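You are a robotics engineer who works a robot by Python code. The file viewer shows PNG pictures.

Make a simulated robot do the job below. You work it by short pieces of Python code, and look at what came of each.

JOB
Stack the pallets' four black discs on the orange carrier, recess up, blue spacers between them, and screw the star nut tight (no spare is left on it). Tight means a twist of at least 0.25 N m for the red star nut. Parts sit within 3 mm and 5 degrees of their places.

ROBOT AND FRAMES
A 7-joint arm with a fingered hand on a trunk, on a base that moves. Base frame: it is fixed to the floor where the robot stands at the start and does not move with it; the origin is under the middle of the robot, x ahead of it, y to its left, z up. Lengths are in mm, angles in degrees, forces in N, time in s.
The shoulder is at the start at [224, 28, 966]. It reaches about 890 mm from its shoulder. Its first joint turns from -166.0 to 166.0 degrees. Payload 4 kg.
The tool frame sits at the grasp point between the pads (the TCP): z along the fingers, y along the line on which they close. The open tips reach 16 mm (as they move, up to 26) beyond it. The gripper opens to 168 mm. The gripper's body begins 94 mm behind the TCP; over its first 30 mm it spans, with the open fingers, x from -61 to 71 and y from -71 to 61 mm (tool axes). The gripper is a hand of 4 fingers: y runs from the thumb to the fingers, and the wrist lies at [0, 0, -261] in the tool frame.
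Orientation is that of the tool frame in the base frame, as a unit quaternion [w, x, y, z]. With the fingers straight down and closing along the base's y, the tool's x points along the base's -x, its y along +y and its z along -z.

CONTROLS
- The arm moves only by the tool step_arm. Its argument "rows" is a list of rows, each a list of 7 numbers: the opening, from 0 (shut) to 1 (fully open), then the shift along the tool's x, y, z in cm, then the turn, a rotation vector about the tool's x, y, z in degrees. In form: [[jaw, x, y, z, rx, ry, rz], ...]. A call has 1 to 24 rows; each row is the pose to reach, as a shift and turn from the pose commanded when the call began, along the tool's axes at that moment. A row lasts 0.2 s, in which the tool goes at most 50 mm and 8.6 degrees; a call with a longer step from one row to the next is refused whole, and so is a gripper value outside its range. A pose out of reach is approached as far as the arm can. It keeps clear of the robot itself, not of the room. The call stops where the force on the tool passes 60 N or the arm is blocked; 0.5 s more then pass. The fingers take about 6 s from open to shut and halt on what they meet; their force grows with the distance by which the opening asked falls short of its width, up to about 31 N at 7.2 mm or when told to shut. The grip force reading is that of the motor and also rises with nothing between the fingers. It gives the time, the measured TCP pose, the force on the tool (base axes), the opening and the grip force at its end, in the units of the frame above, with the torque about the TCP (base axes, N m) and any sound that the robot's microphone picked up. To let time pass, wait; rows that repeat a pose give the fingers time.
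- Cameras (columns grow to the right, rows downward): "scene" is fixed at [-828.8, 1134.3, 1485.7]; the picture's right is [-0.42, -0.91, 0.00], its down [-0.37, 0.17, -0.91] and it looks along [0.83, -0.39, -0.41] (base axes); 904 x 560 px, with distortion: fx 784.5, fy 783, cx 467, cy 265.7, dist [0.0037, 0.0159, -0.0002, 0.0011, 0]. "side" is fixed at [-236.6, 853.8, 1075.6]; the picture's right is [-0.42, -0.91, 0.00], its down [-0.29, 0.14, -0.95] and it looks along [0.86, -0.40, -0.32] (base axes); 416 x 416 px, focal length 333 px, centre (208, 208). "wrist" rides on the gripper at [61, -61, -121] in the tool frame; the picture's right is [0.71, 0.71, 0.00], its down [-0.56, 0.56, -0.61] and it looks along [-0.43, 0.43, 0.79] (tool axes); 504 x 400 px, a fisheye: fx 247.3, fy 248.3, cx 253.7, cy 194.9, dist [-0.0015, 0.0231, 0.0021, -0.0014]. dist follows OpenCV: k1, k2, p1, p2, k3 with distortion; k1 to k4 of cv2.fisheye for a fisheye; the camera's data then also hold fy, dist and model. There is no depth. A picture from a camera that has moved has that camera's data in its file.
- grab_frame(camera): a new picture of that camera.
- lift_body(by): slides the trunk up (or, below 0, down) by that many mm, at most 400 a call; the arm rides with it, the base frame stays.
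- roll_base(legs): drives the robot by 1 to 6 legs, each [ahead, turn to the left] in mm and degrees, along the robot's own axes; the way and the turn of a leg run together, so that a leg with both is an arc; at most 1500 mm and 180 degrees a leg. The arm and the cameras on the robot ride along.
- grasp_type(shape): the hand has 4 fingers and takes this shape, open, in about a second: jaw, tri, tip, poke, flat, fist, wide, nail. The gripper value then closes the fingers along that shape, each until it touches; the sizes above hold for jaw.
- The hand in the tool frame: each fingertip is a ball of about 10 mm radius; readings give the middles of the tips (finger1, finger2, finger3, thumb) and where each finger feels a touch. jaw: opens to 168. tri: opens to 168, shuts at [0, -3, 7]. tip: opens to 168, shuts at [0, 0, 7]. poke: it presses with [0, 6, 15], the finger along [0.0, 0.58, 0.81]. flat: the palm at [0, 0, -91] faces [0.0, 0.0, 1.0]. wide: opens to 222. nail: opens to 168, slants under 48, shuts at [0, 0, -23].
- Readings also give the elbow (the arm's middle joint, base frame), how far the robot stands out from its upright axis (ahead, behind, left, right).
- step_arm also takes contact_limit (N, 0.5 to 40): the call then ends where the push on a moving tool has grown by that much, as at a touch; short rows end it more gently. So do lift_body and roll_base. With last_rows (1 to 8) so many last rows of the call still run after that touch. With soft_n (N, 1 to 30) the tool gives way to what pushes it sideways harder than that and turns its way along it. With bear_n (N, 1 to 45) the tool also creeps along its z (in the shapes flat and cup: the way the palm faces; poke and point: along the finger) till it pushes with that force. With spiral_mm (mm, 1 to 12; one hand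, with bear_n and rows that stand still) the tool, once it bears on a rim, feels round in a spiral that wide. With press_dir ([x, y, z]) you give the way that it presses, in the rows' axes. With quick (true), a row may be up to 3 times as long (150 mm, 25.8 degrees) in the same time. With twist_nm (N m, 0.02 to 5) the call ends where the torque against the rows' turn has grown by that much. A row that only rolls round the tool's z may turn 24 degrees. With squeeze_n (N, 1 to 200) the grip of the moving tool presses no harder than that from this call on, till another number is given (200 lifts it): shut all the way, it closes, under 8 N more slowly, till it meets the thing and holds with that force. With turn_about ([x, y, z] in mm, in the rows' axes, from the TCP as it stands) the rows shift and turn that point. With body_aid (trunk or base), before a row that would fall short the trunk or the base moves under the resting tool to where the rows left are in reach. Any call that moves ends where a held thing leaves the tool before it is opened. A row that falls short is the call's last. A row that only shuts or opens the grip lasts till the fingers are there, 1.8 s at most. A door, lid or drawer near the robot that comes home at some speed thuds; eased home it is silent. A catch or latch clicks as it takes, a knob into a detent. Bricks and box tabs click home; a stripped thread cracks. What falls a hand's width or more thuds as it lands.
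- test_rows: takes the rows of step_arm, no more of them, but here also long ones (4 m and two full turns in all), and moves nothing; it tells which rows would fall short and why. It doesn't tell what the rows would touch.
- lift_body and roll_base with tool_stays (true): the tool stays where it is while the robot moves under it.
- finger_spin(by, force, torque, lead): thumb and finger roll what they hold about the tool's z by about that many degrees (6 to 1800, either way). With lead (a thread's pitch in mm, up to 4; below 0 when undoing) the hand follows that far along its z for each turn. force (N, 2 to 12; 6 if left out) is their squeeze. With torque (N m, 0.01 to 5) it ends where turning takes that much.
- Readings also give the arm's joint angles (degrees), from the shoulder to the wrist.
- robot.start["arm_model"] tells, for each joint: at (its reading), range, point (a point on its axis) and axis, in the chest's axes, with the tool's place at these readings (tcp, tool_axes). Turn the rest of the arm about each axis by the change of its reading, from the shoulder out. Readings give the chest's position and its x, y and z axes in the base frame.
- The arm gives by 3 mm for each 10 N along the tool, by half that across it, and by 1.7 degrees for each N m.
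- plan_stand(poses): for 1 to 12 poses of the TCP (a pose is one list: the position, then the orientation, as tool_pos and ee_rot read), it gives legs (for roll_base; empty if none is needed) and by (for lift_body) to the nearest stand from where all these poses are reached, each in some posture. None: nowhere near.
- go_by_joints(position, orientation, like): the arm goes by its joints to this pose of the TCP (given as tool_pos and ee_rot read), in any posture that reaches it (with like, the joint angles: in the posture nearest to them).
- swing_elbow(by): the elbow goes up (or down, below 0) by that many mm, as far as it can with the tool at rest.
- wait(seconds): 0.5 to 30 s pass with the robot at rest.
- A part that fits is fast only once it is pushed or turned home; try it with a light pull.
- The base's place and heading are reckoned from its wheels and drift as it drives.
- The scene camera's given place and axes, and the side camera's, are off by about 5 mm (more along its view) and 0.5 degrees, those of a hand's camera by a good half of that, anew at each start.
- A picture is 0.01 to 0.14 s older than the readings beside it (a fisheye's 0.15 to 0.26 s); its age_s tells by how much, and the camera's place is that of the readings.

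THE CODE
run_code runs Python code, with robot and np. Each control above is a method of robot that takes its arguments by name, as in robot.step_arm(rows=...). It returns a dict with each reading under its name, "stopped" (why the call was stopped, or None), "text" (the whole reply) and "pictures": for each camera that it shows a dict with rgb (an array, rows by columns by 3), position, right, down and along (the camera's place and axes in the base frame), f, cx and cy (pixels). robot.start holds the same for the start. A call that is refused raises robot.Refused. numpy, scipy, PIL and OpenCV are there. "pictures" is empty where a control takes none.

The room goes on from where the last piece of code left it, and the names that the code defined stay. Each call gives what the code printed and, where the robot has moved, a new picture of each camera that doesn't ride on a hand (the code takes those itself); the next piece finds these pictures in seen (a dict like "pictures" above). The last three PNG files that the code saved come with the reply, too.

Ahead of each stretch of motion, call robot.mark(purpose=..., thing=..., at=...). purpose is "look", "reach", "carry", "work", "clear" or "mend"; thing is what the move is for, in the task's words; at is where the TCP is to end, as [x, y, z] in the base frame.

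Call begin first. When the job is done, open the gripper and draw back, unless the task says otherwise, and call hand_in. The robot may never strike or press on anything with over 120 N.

Request:
begin()

```text
The code runs in /workdir/runs/start0.
t: 0.0
tool_pos: [438.9, 113.8, 1127.7]
ee_rot: [0.0, 0.0, 1.0, 0.0]
force: [0.3, 0.7, -0.1]
moment: [-0.02, -0.03, 0.0]
finger_gap: 168.0
grasp_force: 0.0
shape: jaw
fingertips: [[93.3, 0.3, 7.1], [-0.1, 93.3, 6.6], [-92.2, 0.1, 6.5], [-0.5, -93.3, 7.3]]
joint angles: [-9.6, -12.1, -17.6, 98.6, 0.0, 99.0, -68.3]
elbow: [181.2, 11.4, 1308.0]
trunk travel left (down, up): [-530.0, 60.0]
robot x, y, heading: [-0.0, -1.1, 0.2]
stands out: [544.0, 255.0, 267.0, 267.0]
chest position: [-0.4, -0.4, 1045.9]
chest axes: [[1.0, 0.0, 0.0], [0.0, 1.0, -0.0001], [0.0, 0.0001, 1.0]]
at 0 s; pictures: scene, side
```

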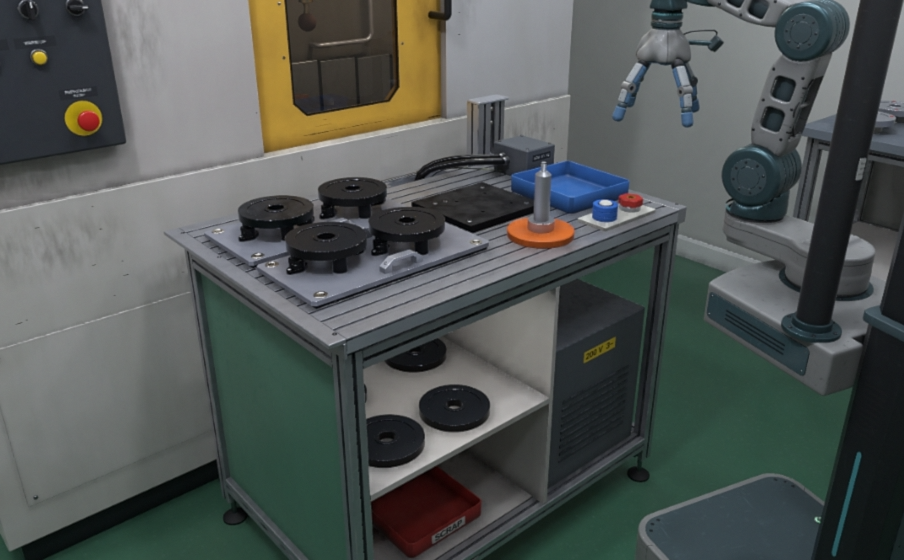

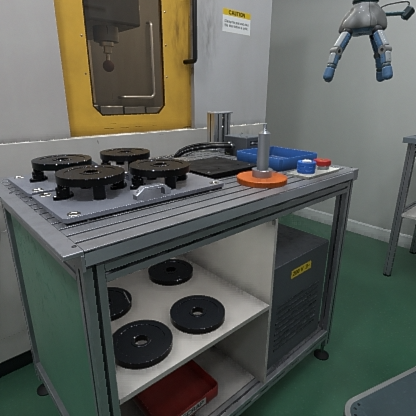

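```python
from PIL import Image
import cv2
S=robot.start
print(S.keys())
print(S['arm_model'])
for k,v in S['pictures'].items():
    print(k,{a:b for a,b in v.items() if a!='rgb'})
w=robot.grab_frame(camera='wrist')
print(w.keys()); print(w['text'])
wp=w['pictures']['wrist']
print({a:b for a,b in wp.items() if a!='rgb'})
def save(p,name,box=None,s=3):
    im=Image.fromarray(np.asarray(p['rgb']).astype('uint8'))
    if box: im=im.crop(box)
    im=im.resize((int(im.width*s),int(im.height*s)),Image.BICUBIC); im.save(name)
save(wp,'w.png',s=2)
save(S['pictures']['scene'],'a.png',(190,150,500,320),5)
save(S['pictures']['scene'],'b.png',(480,140,700,270),6)
```

```text
dict_keys(['stopped', 'text', 't', 'tool_pos', 'ee_rot', 'force', 'moment', 'finger_gap', 'grasp_force', 'shape', 'fingertips', 'joint angles', 'elbow', 'trunk travel left (down, up)', 'robot x, y, heading', 'stands out', 'chest position', 'chest axes', 'pictures', 'arm_model'])
{'at': [-9.57, -12.12, -17.58, 98.59, -0.01, 99.0, -68.3], 'range': [[-164.0, 164.0], [-135.0, 135.0], [-84.0, 118.0], [2.0, 147.0], [-84.0, 84.0], [-115.0, 115.0], [-172.0, 172.0]], 'point': [[60.0, -0.1, -159.7], [223.7, 27.5, -79.7], [223.7, 27.5, 0.1], [181.9, 10.9, 260.9], [370.8, 86.0, 329.5], [439.5, 113.4, 341.3], [439.5, 113.4, 271.3]], 'axis': [[0.0, 0.0001, -1.0], [0.0, 0.0001, -1.0], [-0.3697, 0.9292, 0.0001], [-0.3697, 0.9292, 0.0001], [0.1453, 0.0579, -0.9877], [-0.3698, 0.9291, 0.0001], [0.0, 0.0001, -1.0]], 'slides': [False, False, False, False, False, False, False], 'tcp': [439.5, 113.4, 80.5], 'tool_axes': [[-1.0, -0.0001, 0.0], [-0.0001, 1.0, 0.0001], [0.0, 0.0001, -1.0]]}
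scene {'position': array([-828.8, 1134.3, 1485.7]), 'right': array([-0.4224, -0.9064,  0.    ]), 'down': array([-0.3725,  0.1736, -0.9116]), 'along': array([ 0.8263, -0.3851, -0.411 ]), 'f': 784.5, 'cx': 467.0, 'cy': 265.7, 'fy': 783.0, 'dist': array([ 0.0037,  0.0159, -0.0002,  0.0011,  0.    ]), 'model': 'radial', 'age_s': 0.068}
wrist {'position': array([ 379.5,   53. , 1247.4]), 'right': array([-7.072e-01,  7.070e-01,  5.000e-04]), 'down': array([0.5577, 0.5574, 0.6151]), 'along': array([ 0.4345,  0.4353, -0.7885]), 'f': 247.3, 'cx': 253.7, 'cy': 194.9, 'fy': 248.3, 'dist': array([-0.0015,  0.0231,  0.0021, -0.0014]), 'model': 'fisheye', 'age_s': 0.185}
side {'position': array([-236.6,  853.8, 1075.6]), 'right': array([-0.4209, -0.9071,  0.    ]), 'down': array([-0.2931,  0.136 , -0.9464]), 'along': array([ 0.8585, -0.3983, -0.3231]), 'f': 332.6, 'cx': 208.0, 'cy': 208.0, 'age_s': 0.04}
dict_keys(['stopped', 'text', 'taken', 'pictures'])
taken
{'position': array([ 379.5,   53. , 1247.4]), 'right': array([-7.072e-01,  7.070e-01,  5.000e-04]), 'down': array([0.5577, 0.5574, 0.6151]), 'along': array([ 0.4345,  0.4353, -0.7885]), 'f': 247.3, 'cx': 253.7, 'cy': 194.9, 'fy': 248.3, 'dist': array([-0.0015,  0.0231,  0.0021, -0.0014]), 'model': 'fisheye', 'age_s': 0.185}
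at 0 s; pictures: w.png, a.png, b.png
```

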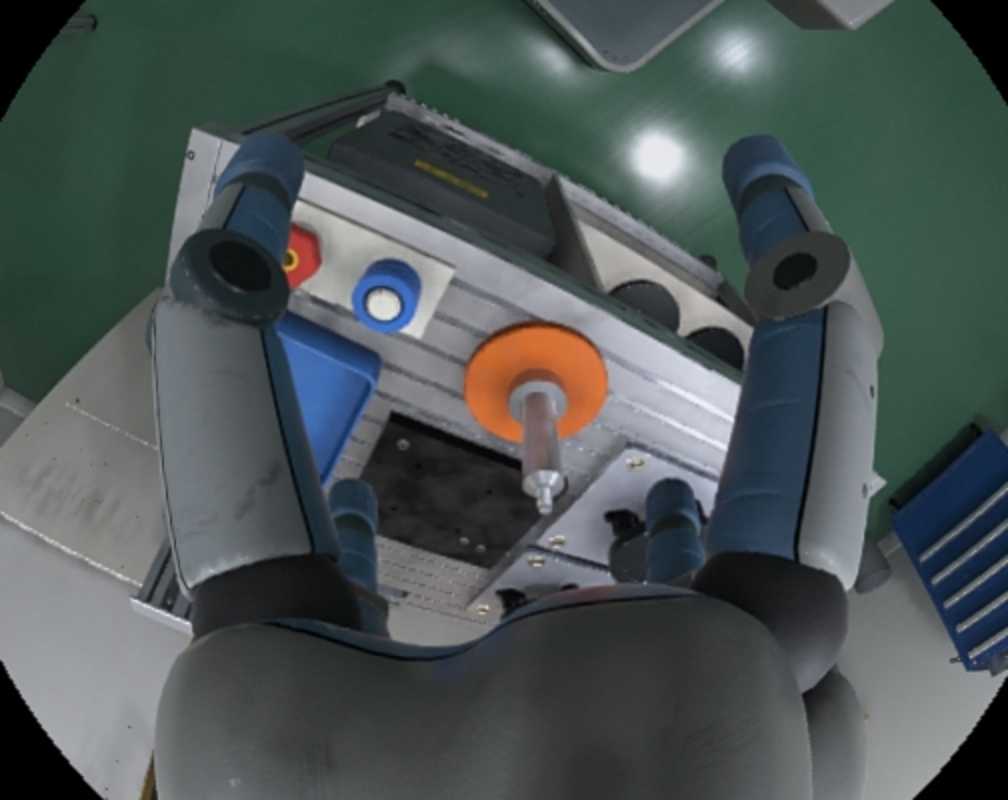

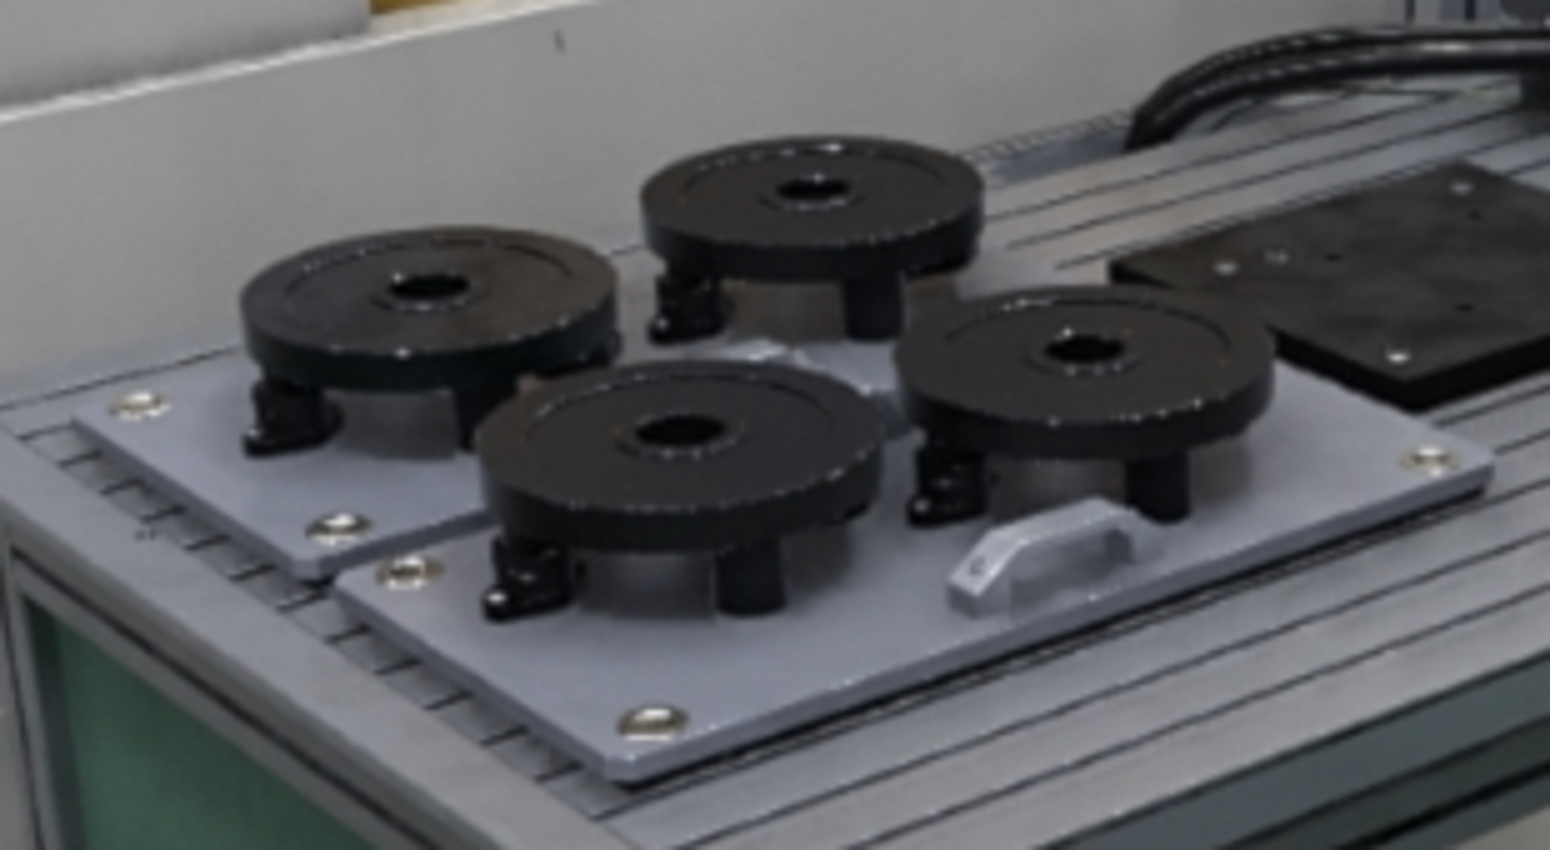

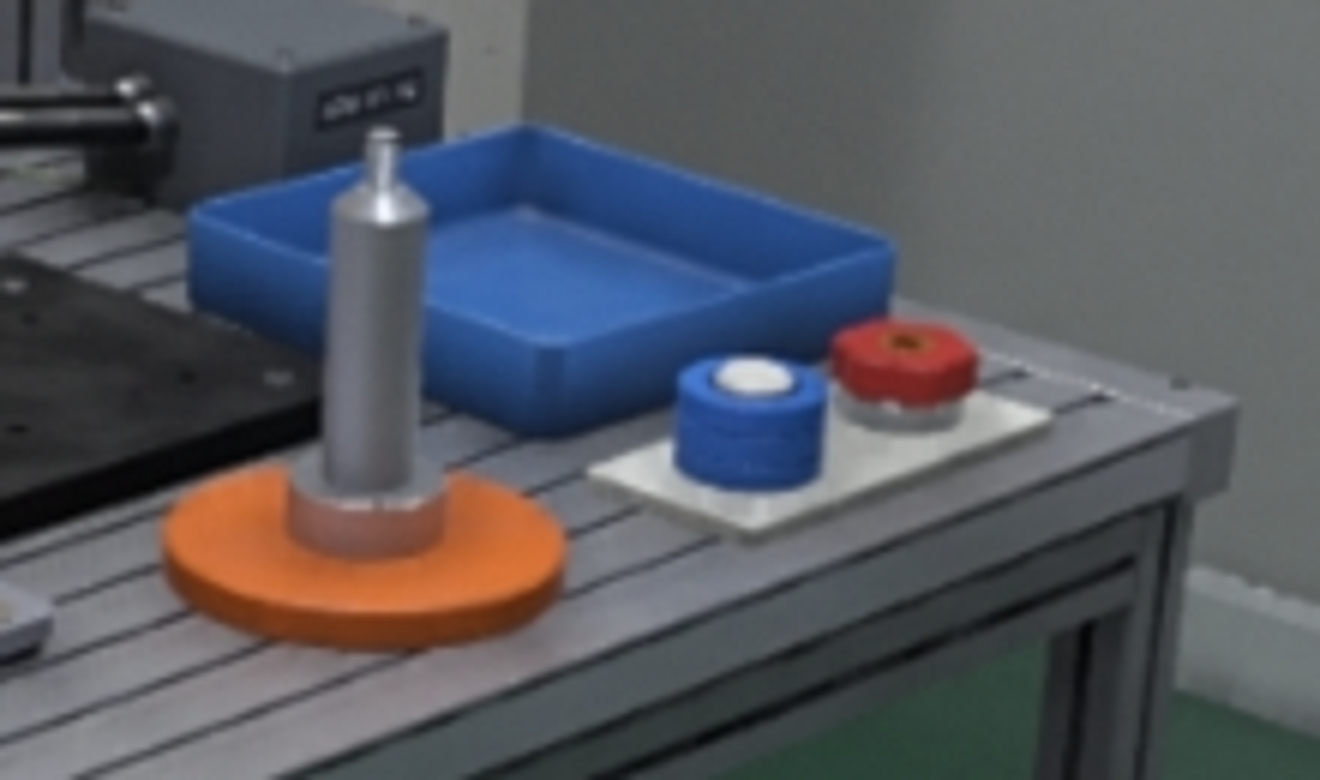

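```python
from scipy.spatial.transform import Rotation as Rot
from scipy.optimize import least_squares
from PIL import ImageDraw
np.set_printoptions(precision=2,suppress=True,linewidth=150)
def camR(p):
    R=np.stack([p['right'],p['down'],p['along']],1).astype(float)
    u,_,vt=np.linalg.svd(R); return u@vt
def proj(p,X):
    X=np.atleast_2d(np.asarray(X,float)); c=(X-p['position'])@camR(p)
    fy=p.get('fy',p['f']); m=p.get('model')
    if m=='fisheye':
        r=np.hypot(c[:,0],c[:,1]); th=np.arctan2(r,c[:,2]); k=p['dist']
        td=th*(1+k[0]*th**2+k[1]*th**4+k[2]*th**6+k[3]*th**8)
        x=c[:,0]/np.maximum(r,1e-9)*td; y=c[:,1]/np.maximum(r,1e-9)*td
    else:
        x=c[:,0]/c[:,2]; y=c[:,1]/c[:,2]
        if m=='radial':
            k1,k2,p1,p2,k3=p['dist']; r2=x*x+y*y; g=1+k1*r2+k2*r2**2+k3*r2**3
            x,y=x*g+2*p1*x*y+p2*(r2+2*x*x), y*g+p1*(r2+2*y*y)+2*p2*x*y
    return np.stack([p['f']*x+p['cx'],fy*y+p['cy']],1)
def ray(p,uv):
    fy=p.get('fy',p['f']); m=p.get('model')
    x=(uv[0]-p['cx'])/p['f']; y=(uv[1]-p['cy'])/fy
    if m=='fisheye':
        td=np.hypot(x,y); th=td; k=p['dist']
        for _ in range(30): th=td/(1+k[0]*th**2+k[1]*th**4+k[2]*th**6+k[3]*th**8)
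        d=np.array([x/td*np.sin(th),y/td*np.sin(th),np.cos(th)])
    else:
        if m=='radial':
            x,y=cv2.undistortPoints(np.array([[[x,y]]],float),np.eye(3),np.array(p['dist'],float))[0,0]
        d=np.array([x,y,1.]); d/=np.linalg.norm(d)
    return camR(p)@d
def atz(p,uv,z):
    d=ray(p,uv); o=np.array(p['position'],float); return o+d*(z-o[2])/d[2]
def tri(obs):
    A=np.zeros((3,3));b=np.zeros(3)
    for p,uv in obs:
        d=ray(p,uv);M=np.eye(3)-np.outer(d,d);A+=M;b+=M@p['position']
    X=np.linalg.solve(A,b)
    return X,[ (proj(p,X)[0]-uv) for p,uv in obs]
def crop(p,name,box,s=6,pts=None,grid=10,gamma=1.0,lines=None):
    a=np.asarray(p['rgb']).astype(float)
    a=255*(a/255)**gamma
    im=Image.fromarray(a.clip(0,255).astype('uint8')).crop(box)
    im=im.resize((int(im.width*s),int(im.height*s)),Image.BICUBIC)
    d=ImageDraw.Draw(im)
    T=lambda u,v:((u-box[0]+.5)*s,(v-box[1]+.5)*s)
    if grid:
        for u in range((box[0]//grid+1)*grid,box[2],grid):
            x=T(u,0)[0]; d.line([(x,0),(x,8)],fill='yellow'); d.text((x+2,8),str(u),fill='yellow')
        for v in range((box[1]//grid+1)*grid,box[3],grid):
            y=T(0,v)[1]; d.line([(0,y),(8,y)],fill='yellow'); d.text((10,y-5),str(v),fill='yellow')
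    if pts is not None:
        for u,v in pts:
            x,y=T(u,v); d.ellipse([x-1,y-1,x+1,y+1],fill=(0,255,0))
    im.save(name)
sc0=S['pictures']['scene']; sd0=S['pictures']['side']; w0=wp
def avg(cam,n=6):
    ps=[robot.grab_frame(camera=cam)['pictures'][cam] for _ in range(n)]
    p=dict(ps[-1]); st=np.stack([np.asarray(q['rgb'],float) for q in ps]); p['rgb']=st.mean(0); print(cam,'std',st.std(0).mean()); return p
sc0=avg('scene');sd0=avg('side');w0=avg('wrist')
crop(sc0,'a.png',(495,150,665,260),8)
crop(sd0,'b.png',(225,115,345,195),11)
crop(w0,'w.png',(125,85,335,290),6)
```

```text
scene std 0.6633458565422773
side std 0.6635137559534877
wrist std 3.778333829579613
at 0 s; pictures: a.png, b.png, w.png
```

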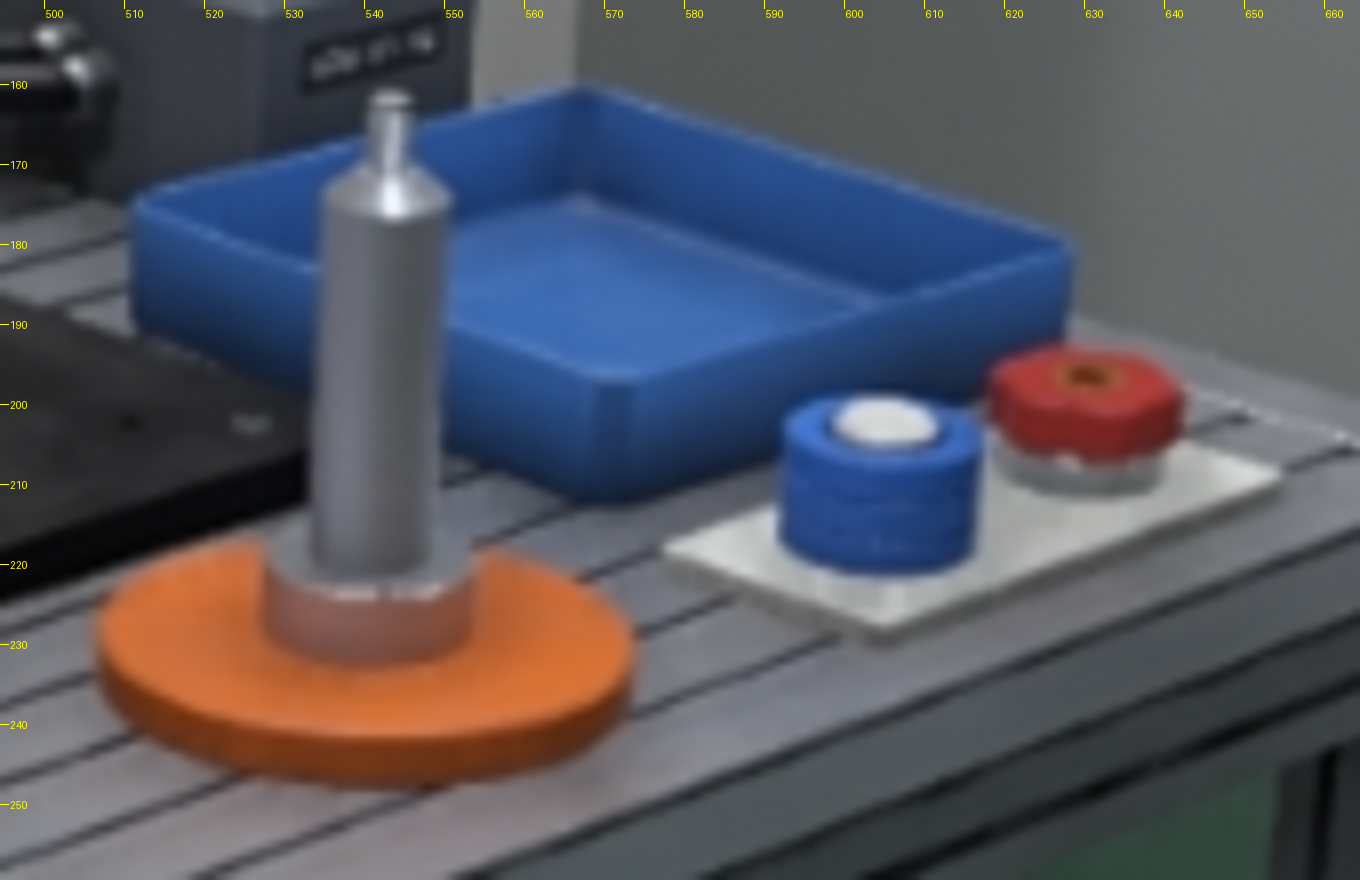

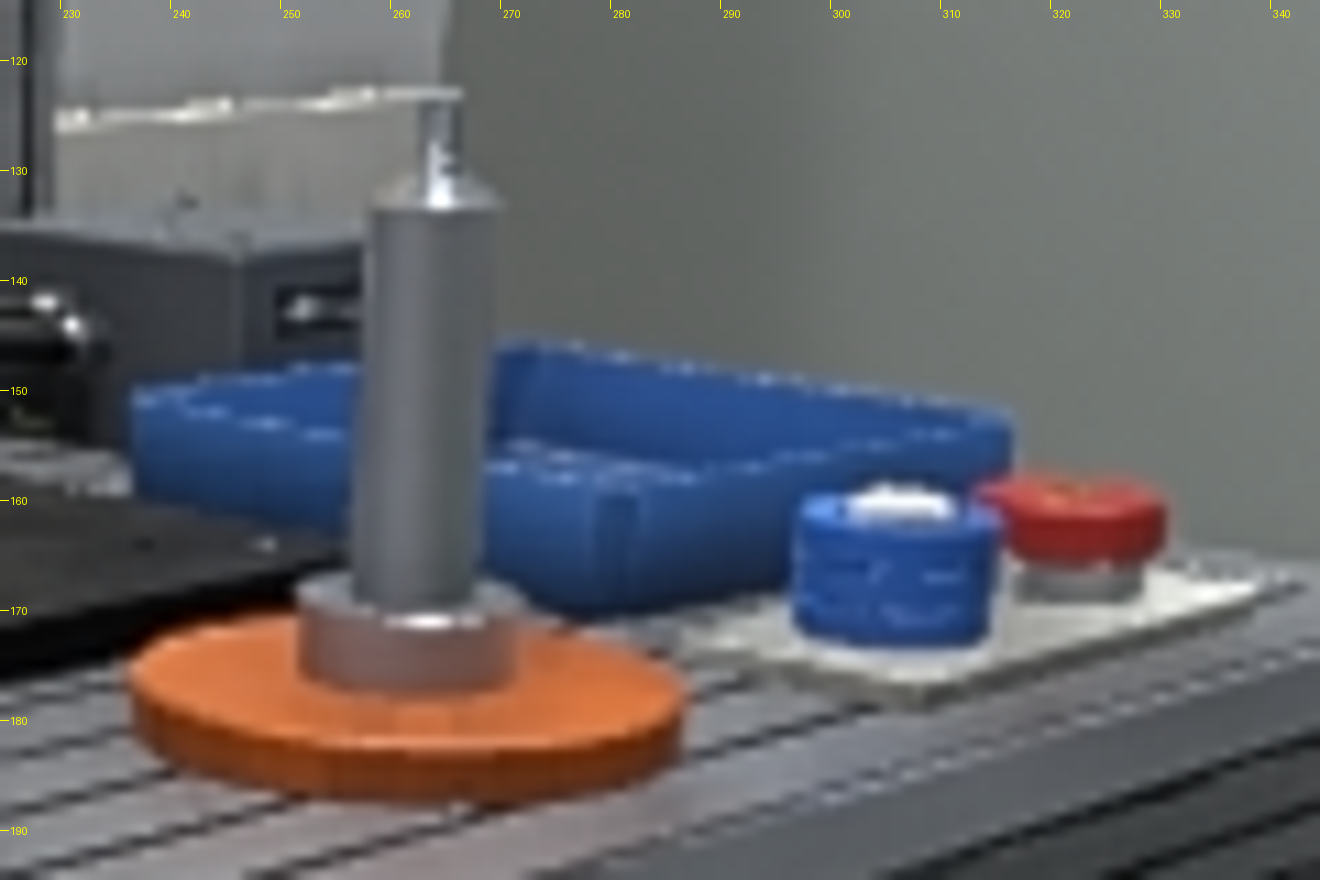

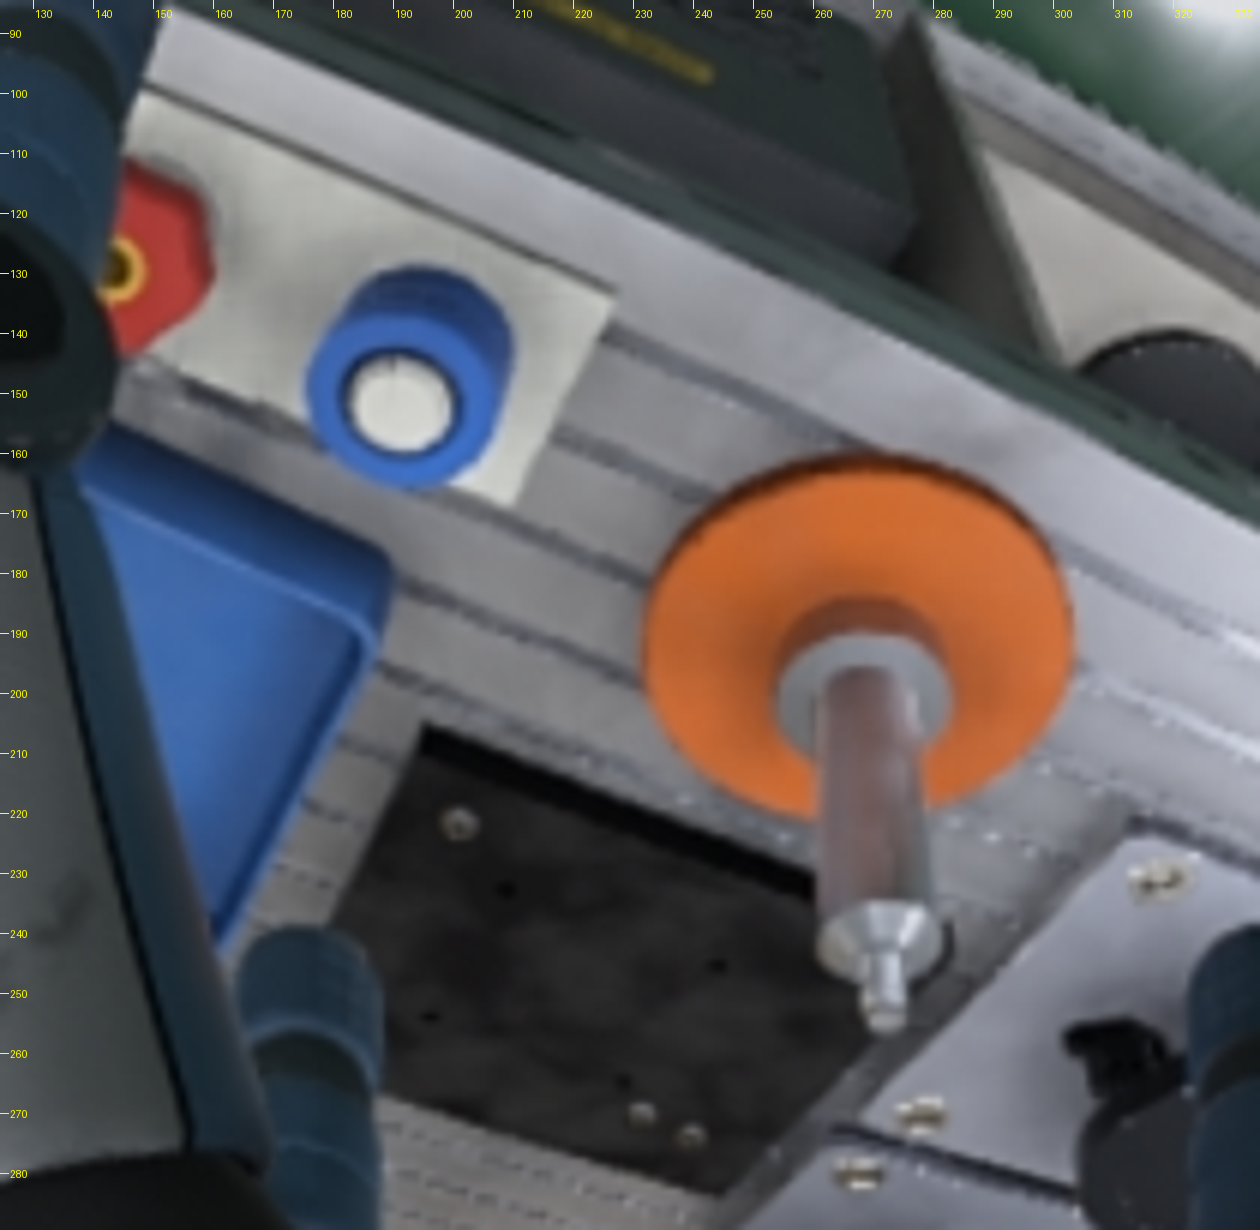

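```python
P={'tip':[(sc0,(543.2,161.7)),(sd0,(264.5,123.2)),(w0,(272,253.3))],
'peg':[(sc0,(605.1,201.8)),(sd0,(306.5,159.6)),(w0,(191.3,152))],
'nut':[(sc0,(630.3,196.3)),(sd0,(321.7,159)),(w0,(143.3,129.3))],
'plateC':[(sc0,(605,227.7)),(sd0,(308,176.3)),(w0,(227,133.7))],
'plateL':[(sc0,(577.3,218)),(w0,(209.7,169))],
'screw':[(sc0,(526,202.3)),(sd0,(248.7,164)),(w0,(201,221.7))],
'orange':[(sc0,(540.2,228.6)),(sd0,(261.6,176.2)),(w0,(267.5,192.3))],
}
for k,o in P.items(): print(k,*tri(o))
crop(sc0,'a.png',(195,165,500,315),5,gamma=0.6)
crop(sd0,'b.png',(0,135,230,230),7,gamma=0.6)
crop(sc0,'c.png',(590,0,740,140),7,gamma=0.8)
```

```text
tip [580.82 296.62 996.99] [array([-0.02, -0.41]), array([0.06, 0.36]), array([0.12, 0.11])]
peg [595.6  116.85 874.66] [array([ 0.18, -0.77]), array([0.16, 0.67]), array([0.19, 0.55])]
nut [624.84  24.62 865.02] [array([ 0.04, -0.63]), array([0.19, 0.49]), array([0.15, 0.37])]
plateC [543.71 149.12 833.79] [array([ 0.03, -0.72]), array([0.49, 0.76]), array([0.1 , 0.92])]
plateL [623.26 173.27 832.63] [array([-0.26, -0.2 ]), array([ 0.01, -0.39])]
screw [741.35 244.35 845.37] [array([ 0.13, -0.66]), array([-0.09,  0.4 ]), array([ 0.12, -0.07])]
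orange [580.99 295.59 841.04] [array([ 0.54, -0.03]), array([0.37, 0.68]), array([0.05, 1.46])]
at 0 s; pictures: a.png, b.png, c.png
```

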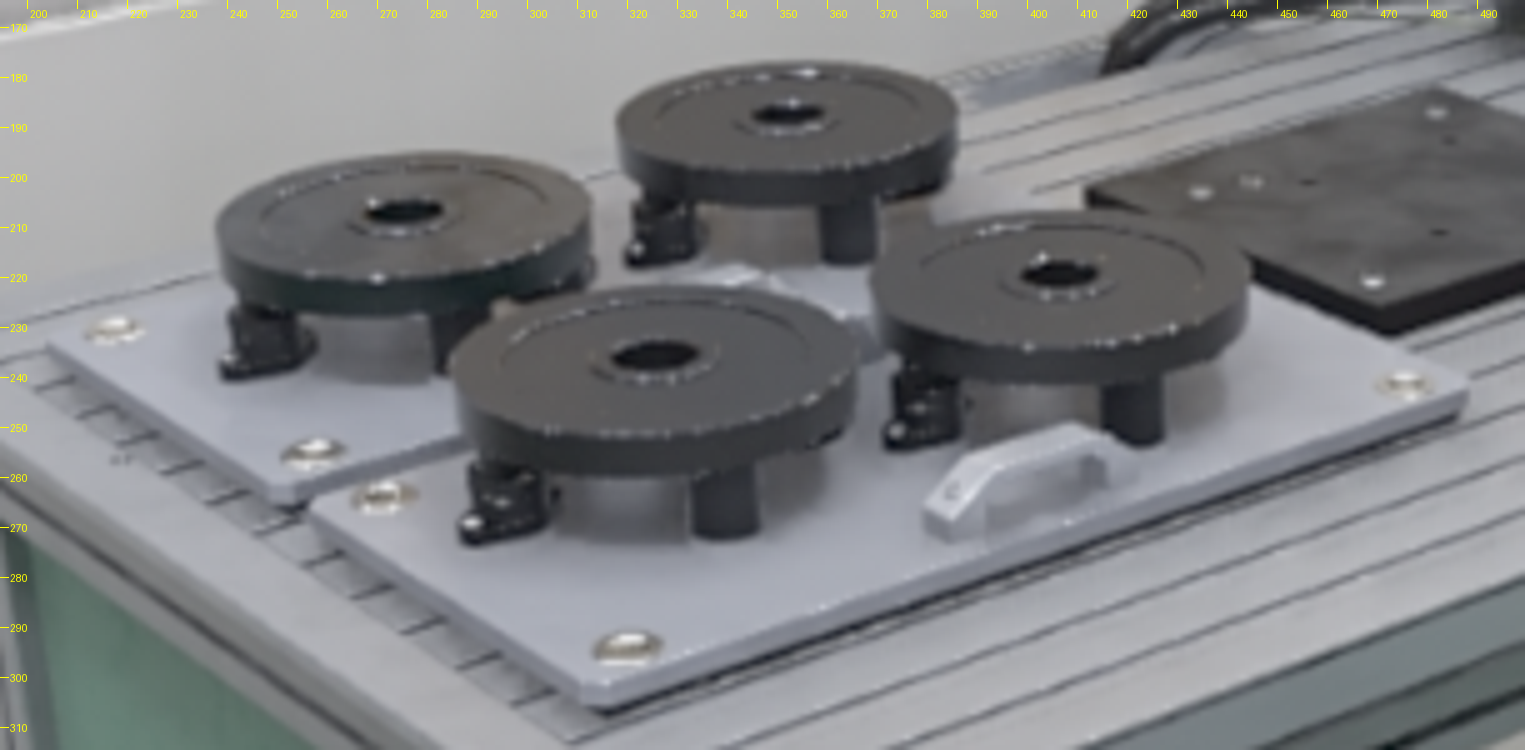

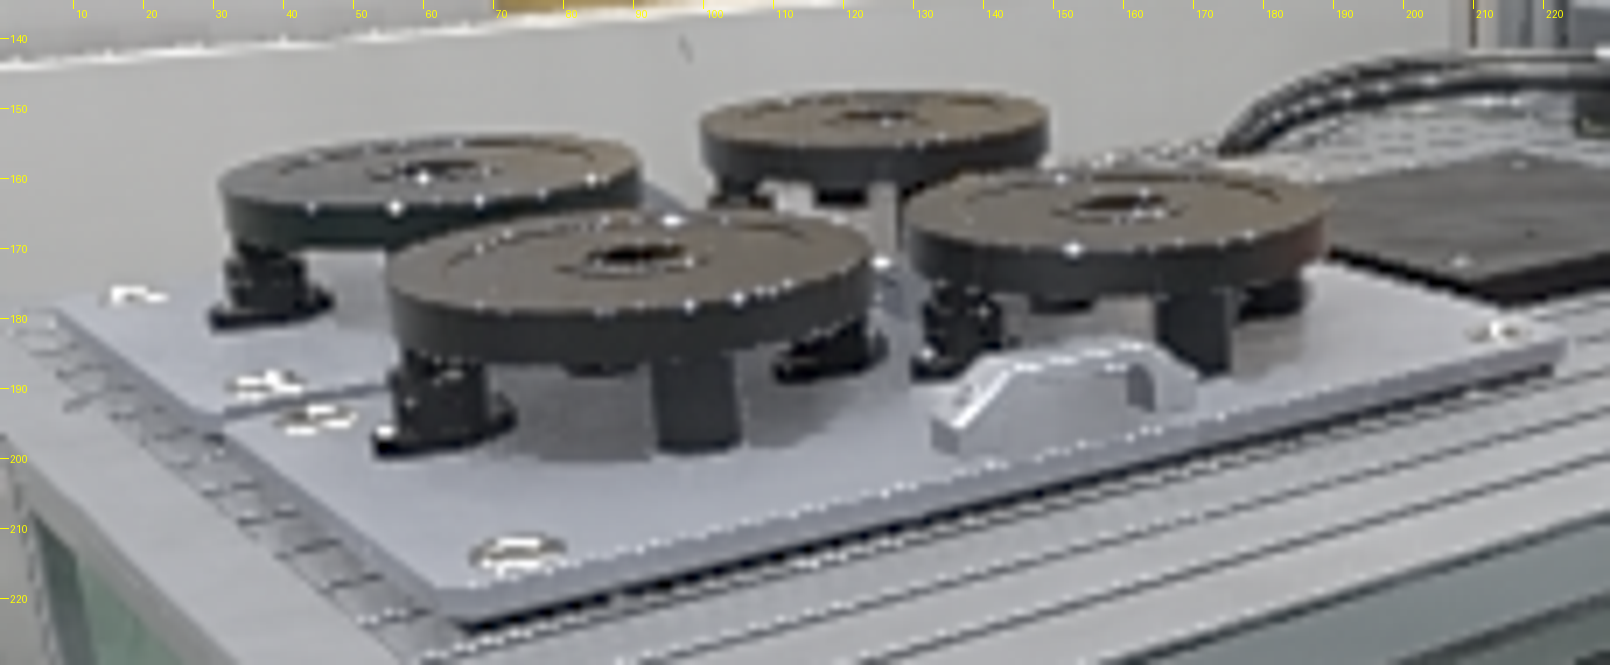

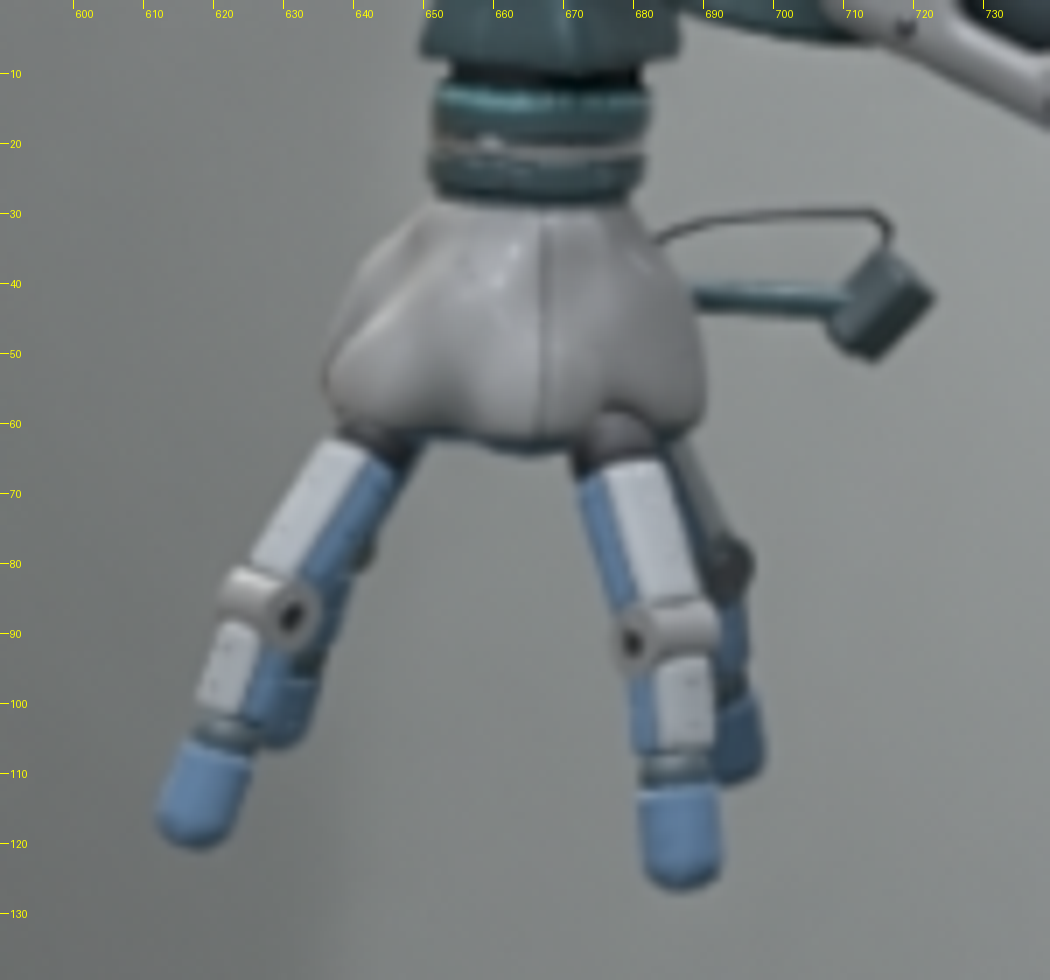

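```python
def pose(r): 
    q=r['ee_rot']; return np.array(r['tool_pos'],float), Rot.from_quat([q[1],q[2],q[3],q[0]]).as_matrix()
p0,R0=pose(S)
tips=p0+np.array(S['fingertips'])@R0.T
print(tips); print(proj(sc0,tips)); print(proj(sd0,tips)); print(proj(w0,tips))
def sph(p,X,r,n=24):
    d=X-p['position']; d=d/np.linalg.norm(d); a=np.cross(d,[0.1,0.2,1]); a/=np.linalg.norm(a); b=np.cross(d,a)
    t=np.linspace(0,2*np.pi,n,endpoint=False); return proj(p,X+r*(np.outer(np.cos(t),a)+np.outer(np.sin(t),b)))
crop(sc0,'a.png',(600,80,710,140),10,pts=np.vstack([sph(sc0,t,10) for t in tips]))
crop(sd0,'b.png',(310,40,405,95),11,pts=np.vstack([sph(sd0,t,10) for t in tips]))
crop(w0,'c.png',(90,50,430,300),4,pts=np.vstack([sph(w0,t,10) for t in tips]),gamma=.7)
P2={'A':[(sc0,(406.5,219)),(sd0,(159,163.6))],'B':[(sc0,(325.6,235.4)),(sd0,(89.7,170.7))],'C':[(sc0,(352,187)),(sd0,(124.4,151))],'D':[(sc0,(275.4,206.3)),(sd0,(61.4,158.4))],
'bush1':[(sc0,(475.4,241.2)),(sd0,(213,181.6)),(w0,(317.7,230.8))],'bush2':[(sc0,(320,294)),(sd0,(73.5,213.6))],'bush3':[(sc0,(271.4,263.6)),(sd0,(44.6,194))],'bush4':[(sc0,(257.2,255)),(sd0,(37.3,189.4))],'bush5':[(sc0,(217.2,230.4)),(sd0,(18.4,176.6))]}
for k,o in P2.items(): print(k,*tri(o))
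```

```text
[[ 345.6  114.1 1120.6]
 [ 439.   207.1 1121.1]
 [ 531.1  113.9 1121.2]
 [ 439.4   20.5 1120.4]]
[[689.59 119.7 ]
 [621.06 114.  ]
 [632.22 100.39]
 [695.92 105.29]]
[[389.66  74.17]
 [330.18  75.01]
 [331.28  77.38]
 [382.64  76.91]]
[[378.46  77.6 ]
 [335.19 245.6 ]
 [174.88 245.26]
 [131.78  77.33]]
A [614.15 602.14 901.44] [array([-0.42,  0.18]), array([ 0.33, -0.13])]
B [591.26 781.06 903.43] [array([-0.2 ,  0.21]), array([ 0.18, -0.17])]
C [861.56 643.1  901.99] [array([-0.46,  0.29]), array([ 0.33, -0.2 ])]
D [800.32 834.75 903.18] [array([-0.48,  0.55]), array([ 0.39, -0.4 ])]
bush1 [570.36 462.85 844.89] [array([-0.18, -0.52]), array([0.41, 0.69]), array([0.09, 0.46])]
bush2 [454.14 833.98 847.02] [array([-0.05,  0.1 ]), array([ 0.05, -0.09])]
bush3 [620.63 886.71 850.52] [array([-0.08,  0.14]), array([ 0.08, -0.11])]
bush4 [677.46 903.45 849.63] [array([-0.13,  0.22]), array([ 0.12, -0.17])]
bush5 [849.31 955.74 850.47] [array([-0.09,  0.14]), array([ 0.08, -0.11])]
at 0 s; pictures: a.png, b.png, c.png
```

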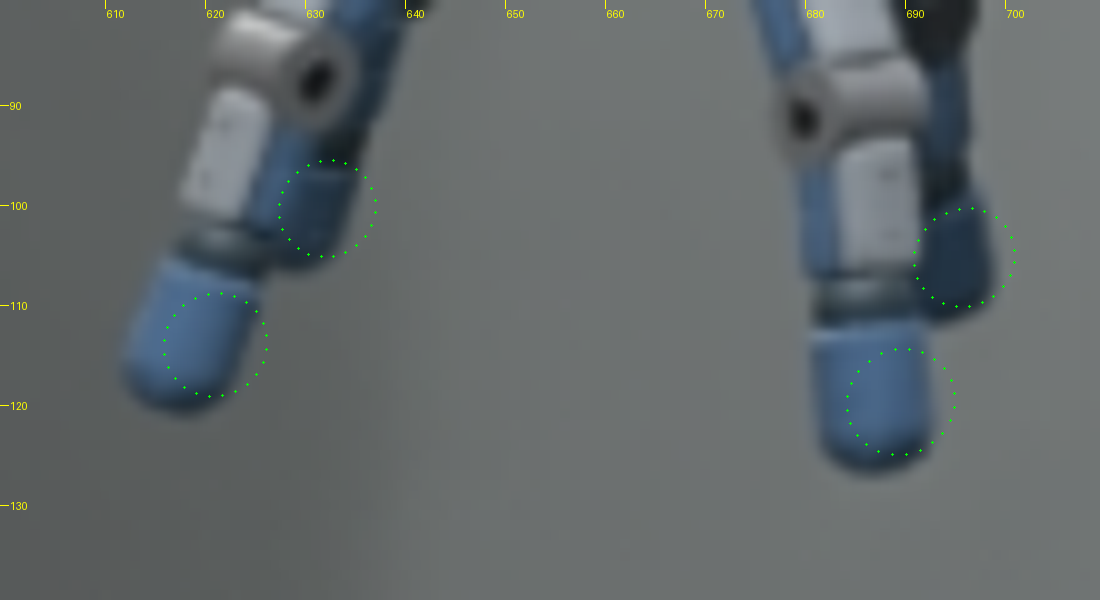

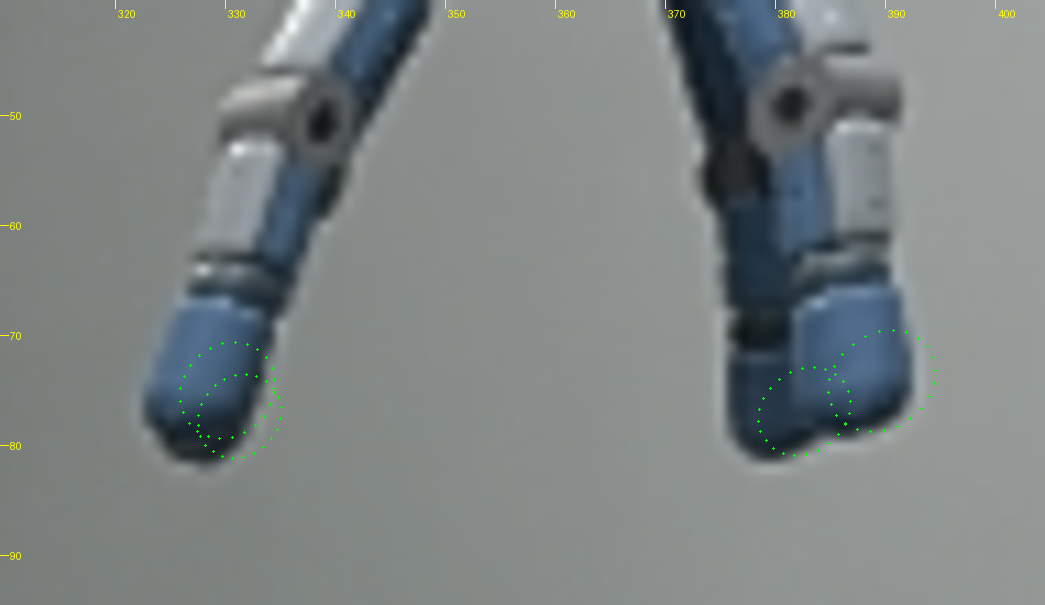

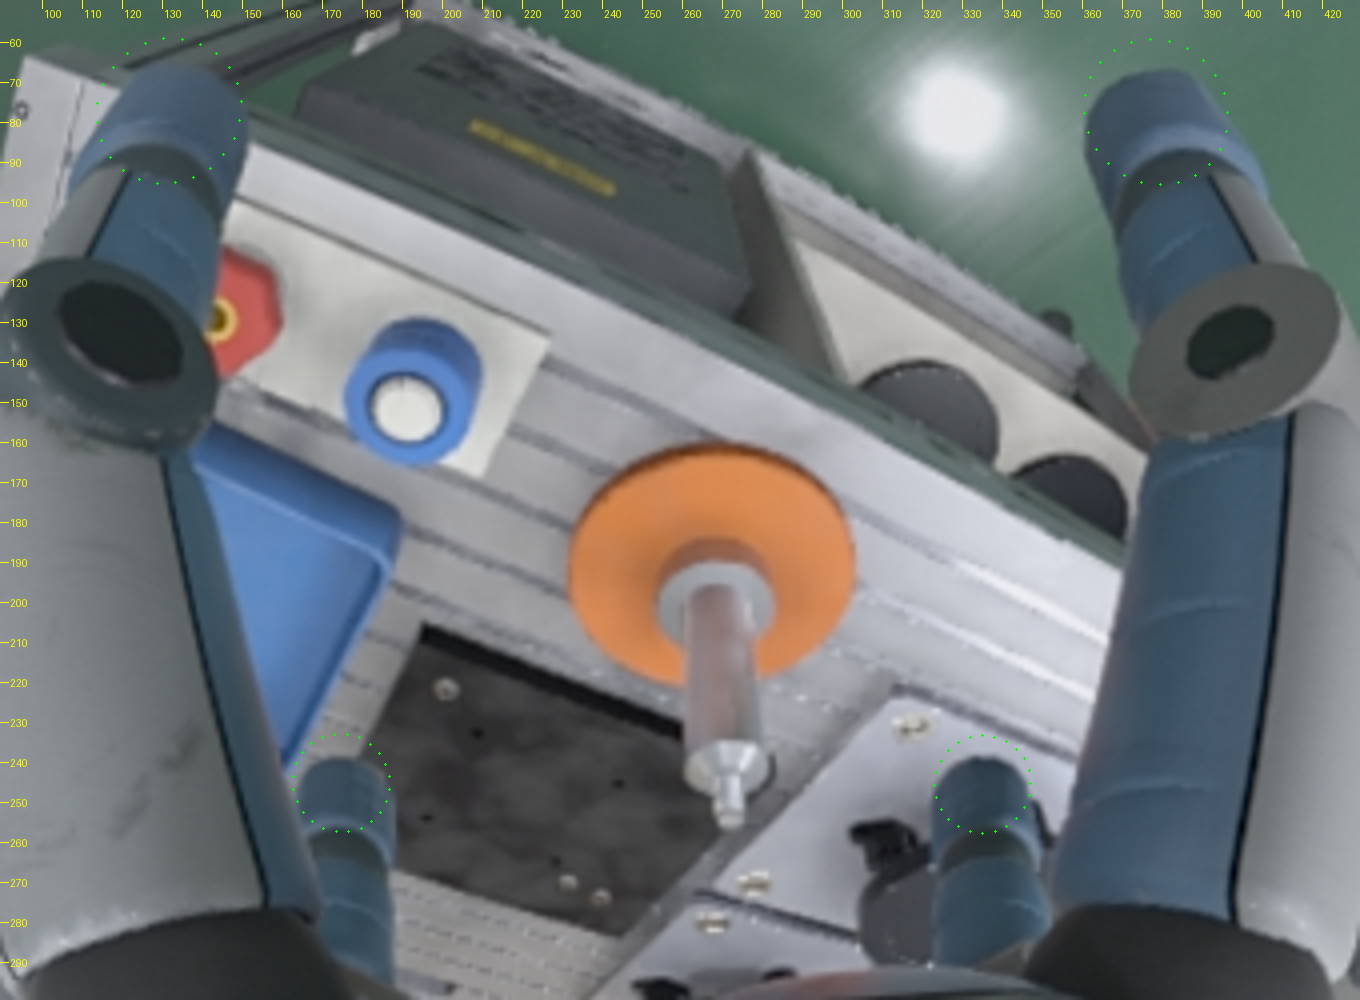

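```python
crop(sc0,'a.png',(600,130,904,560),3,gamma=.7,grid=20)
crop(sd0,'b.png',(0,150,416,416),3.5,gamma=.7,grid=20)
crop(w0,'c.png',(60,0,460,330),3.5,gamma=.7,grid=20)
```

```text
at 0 s; pictures: a.png, b.png, c.png
```

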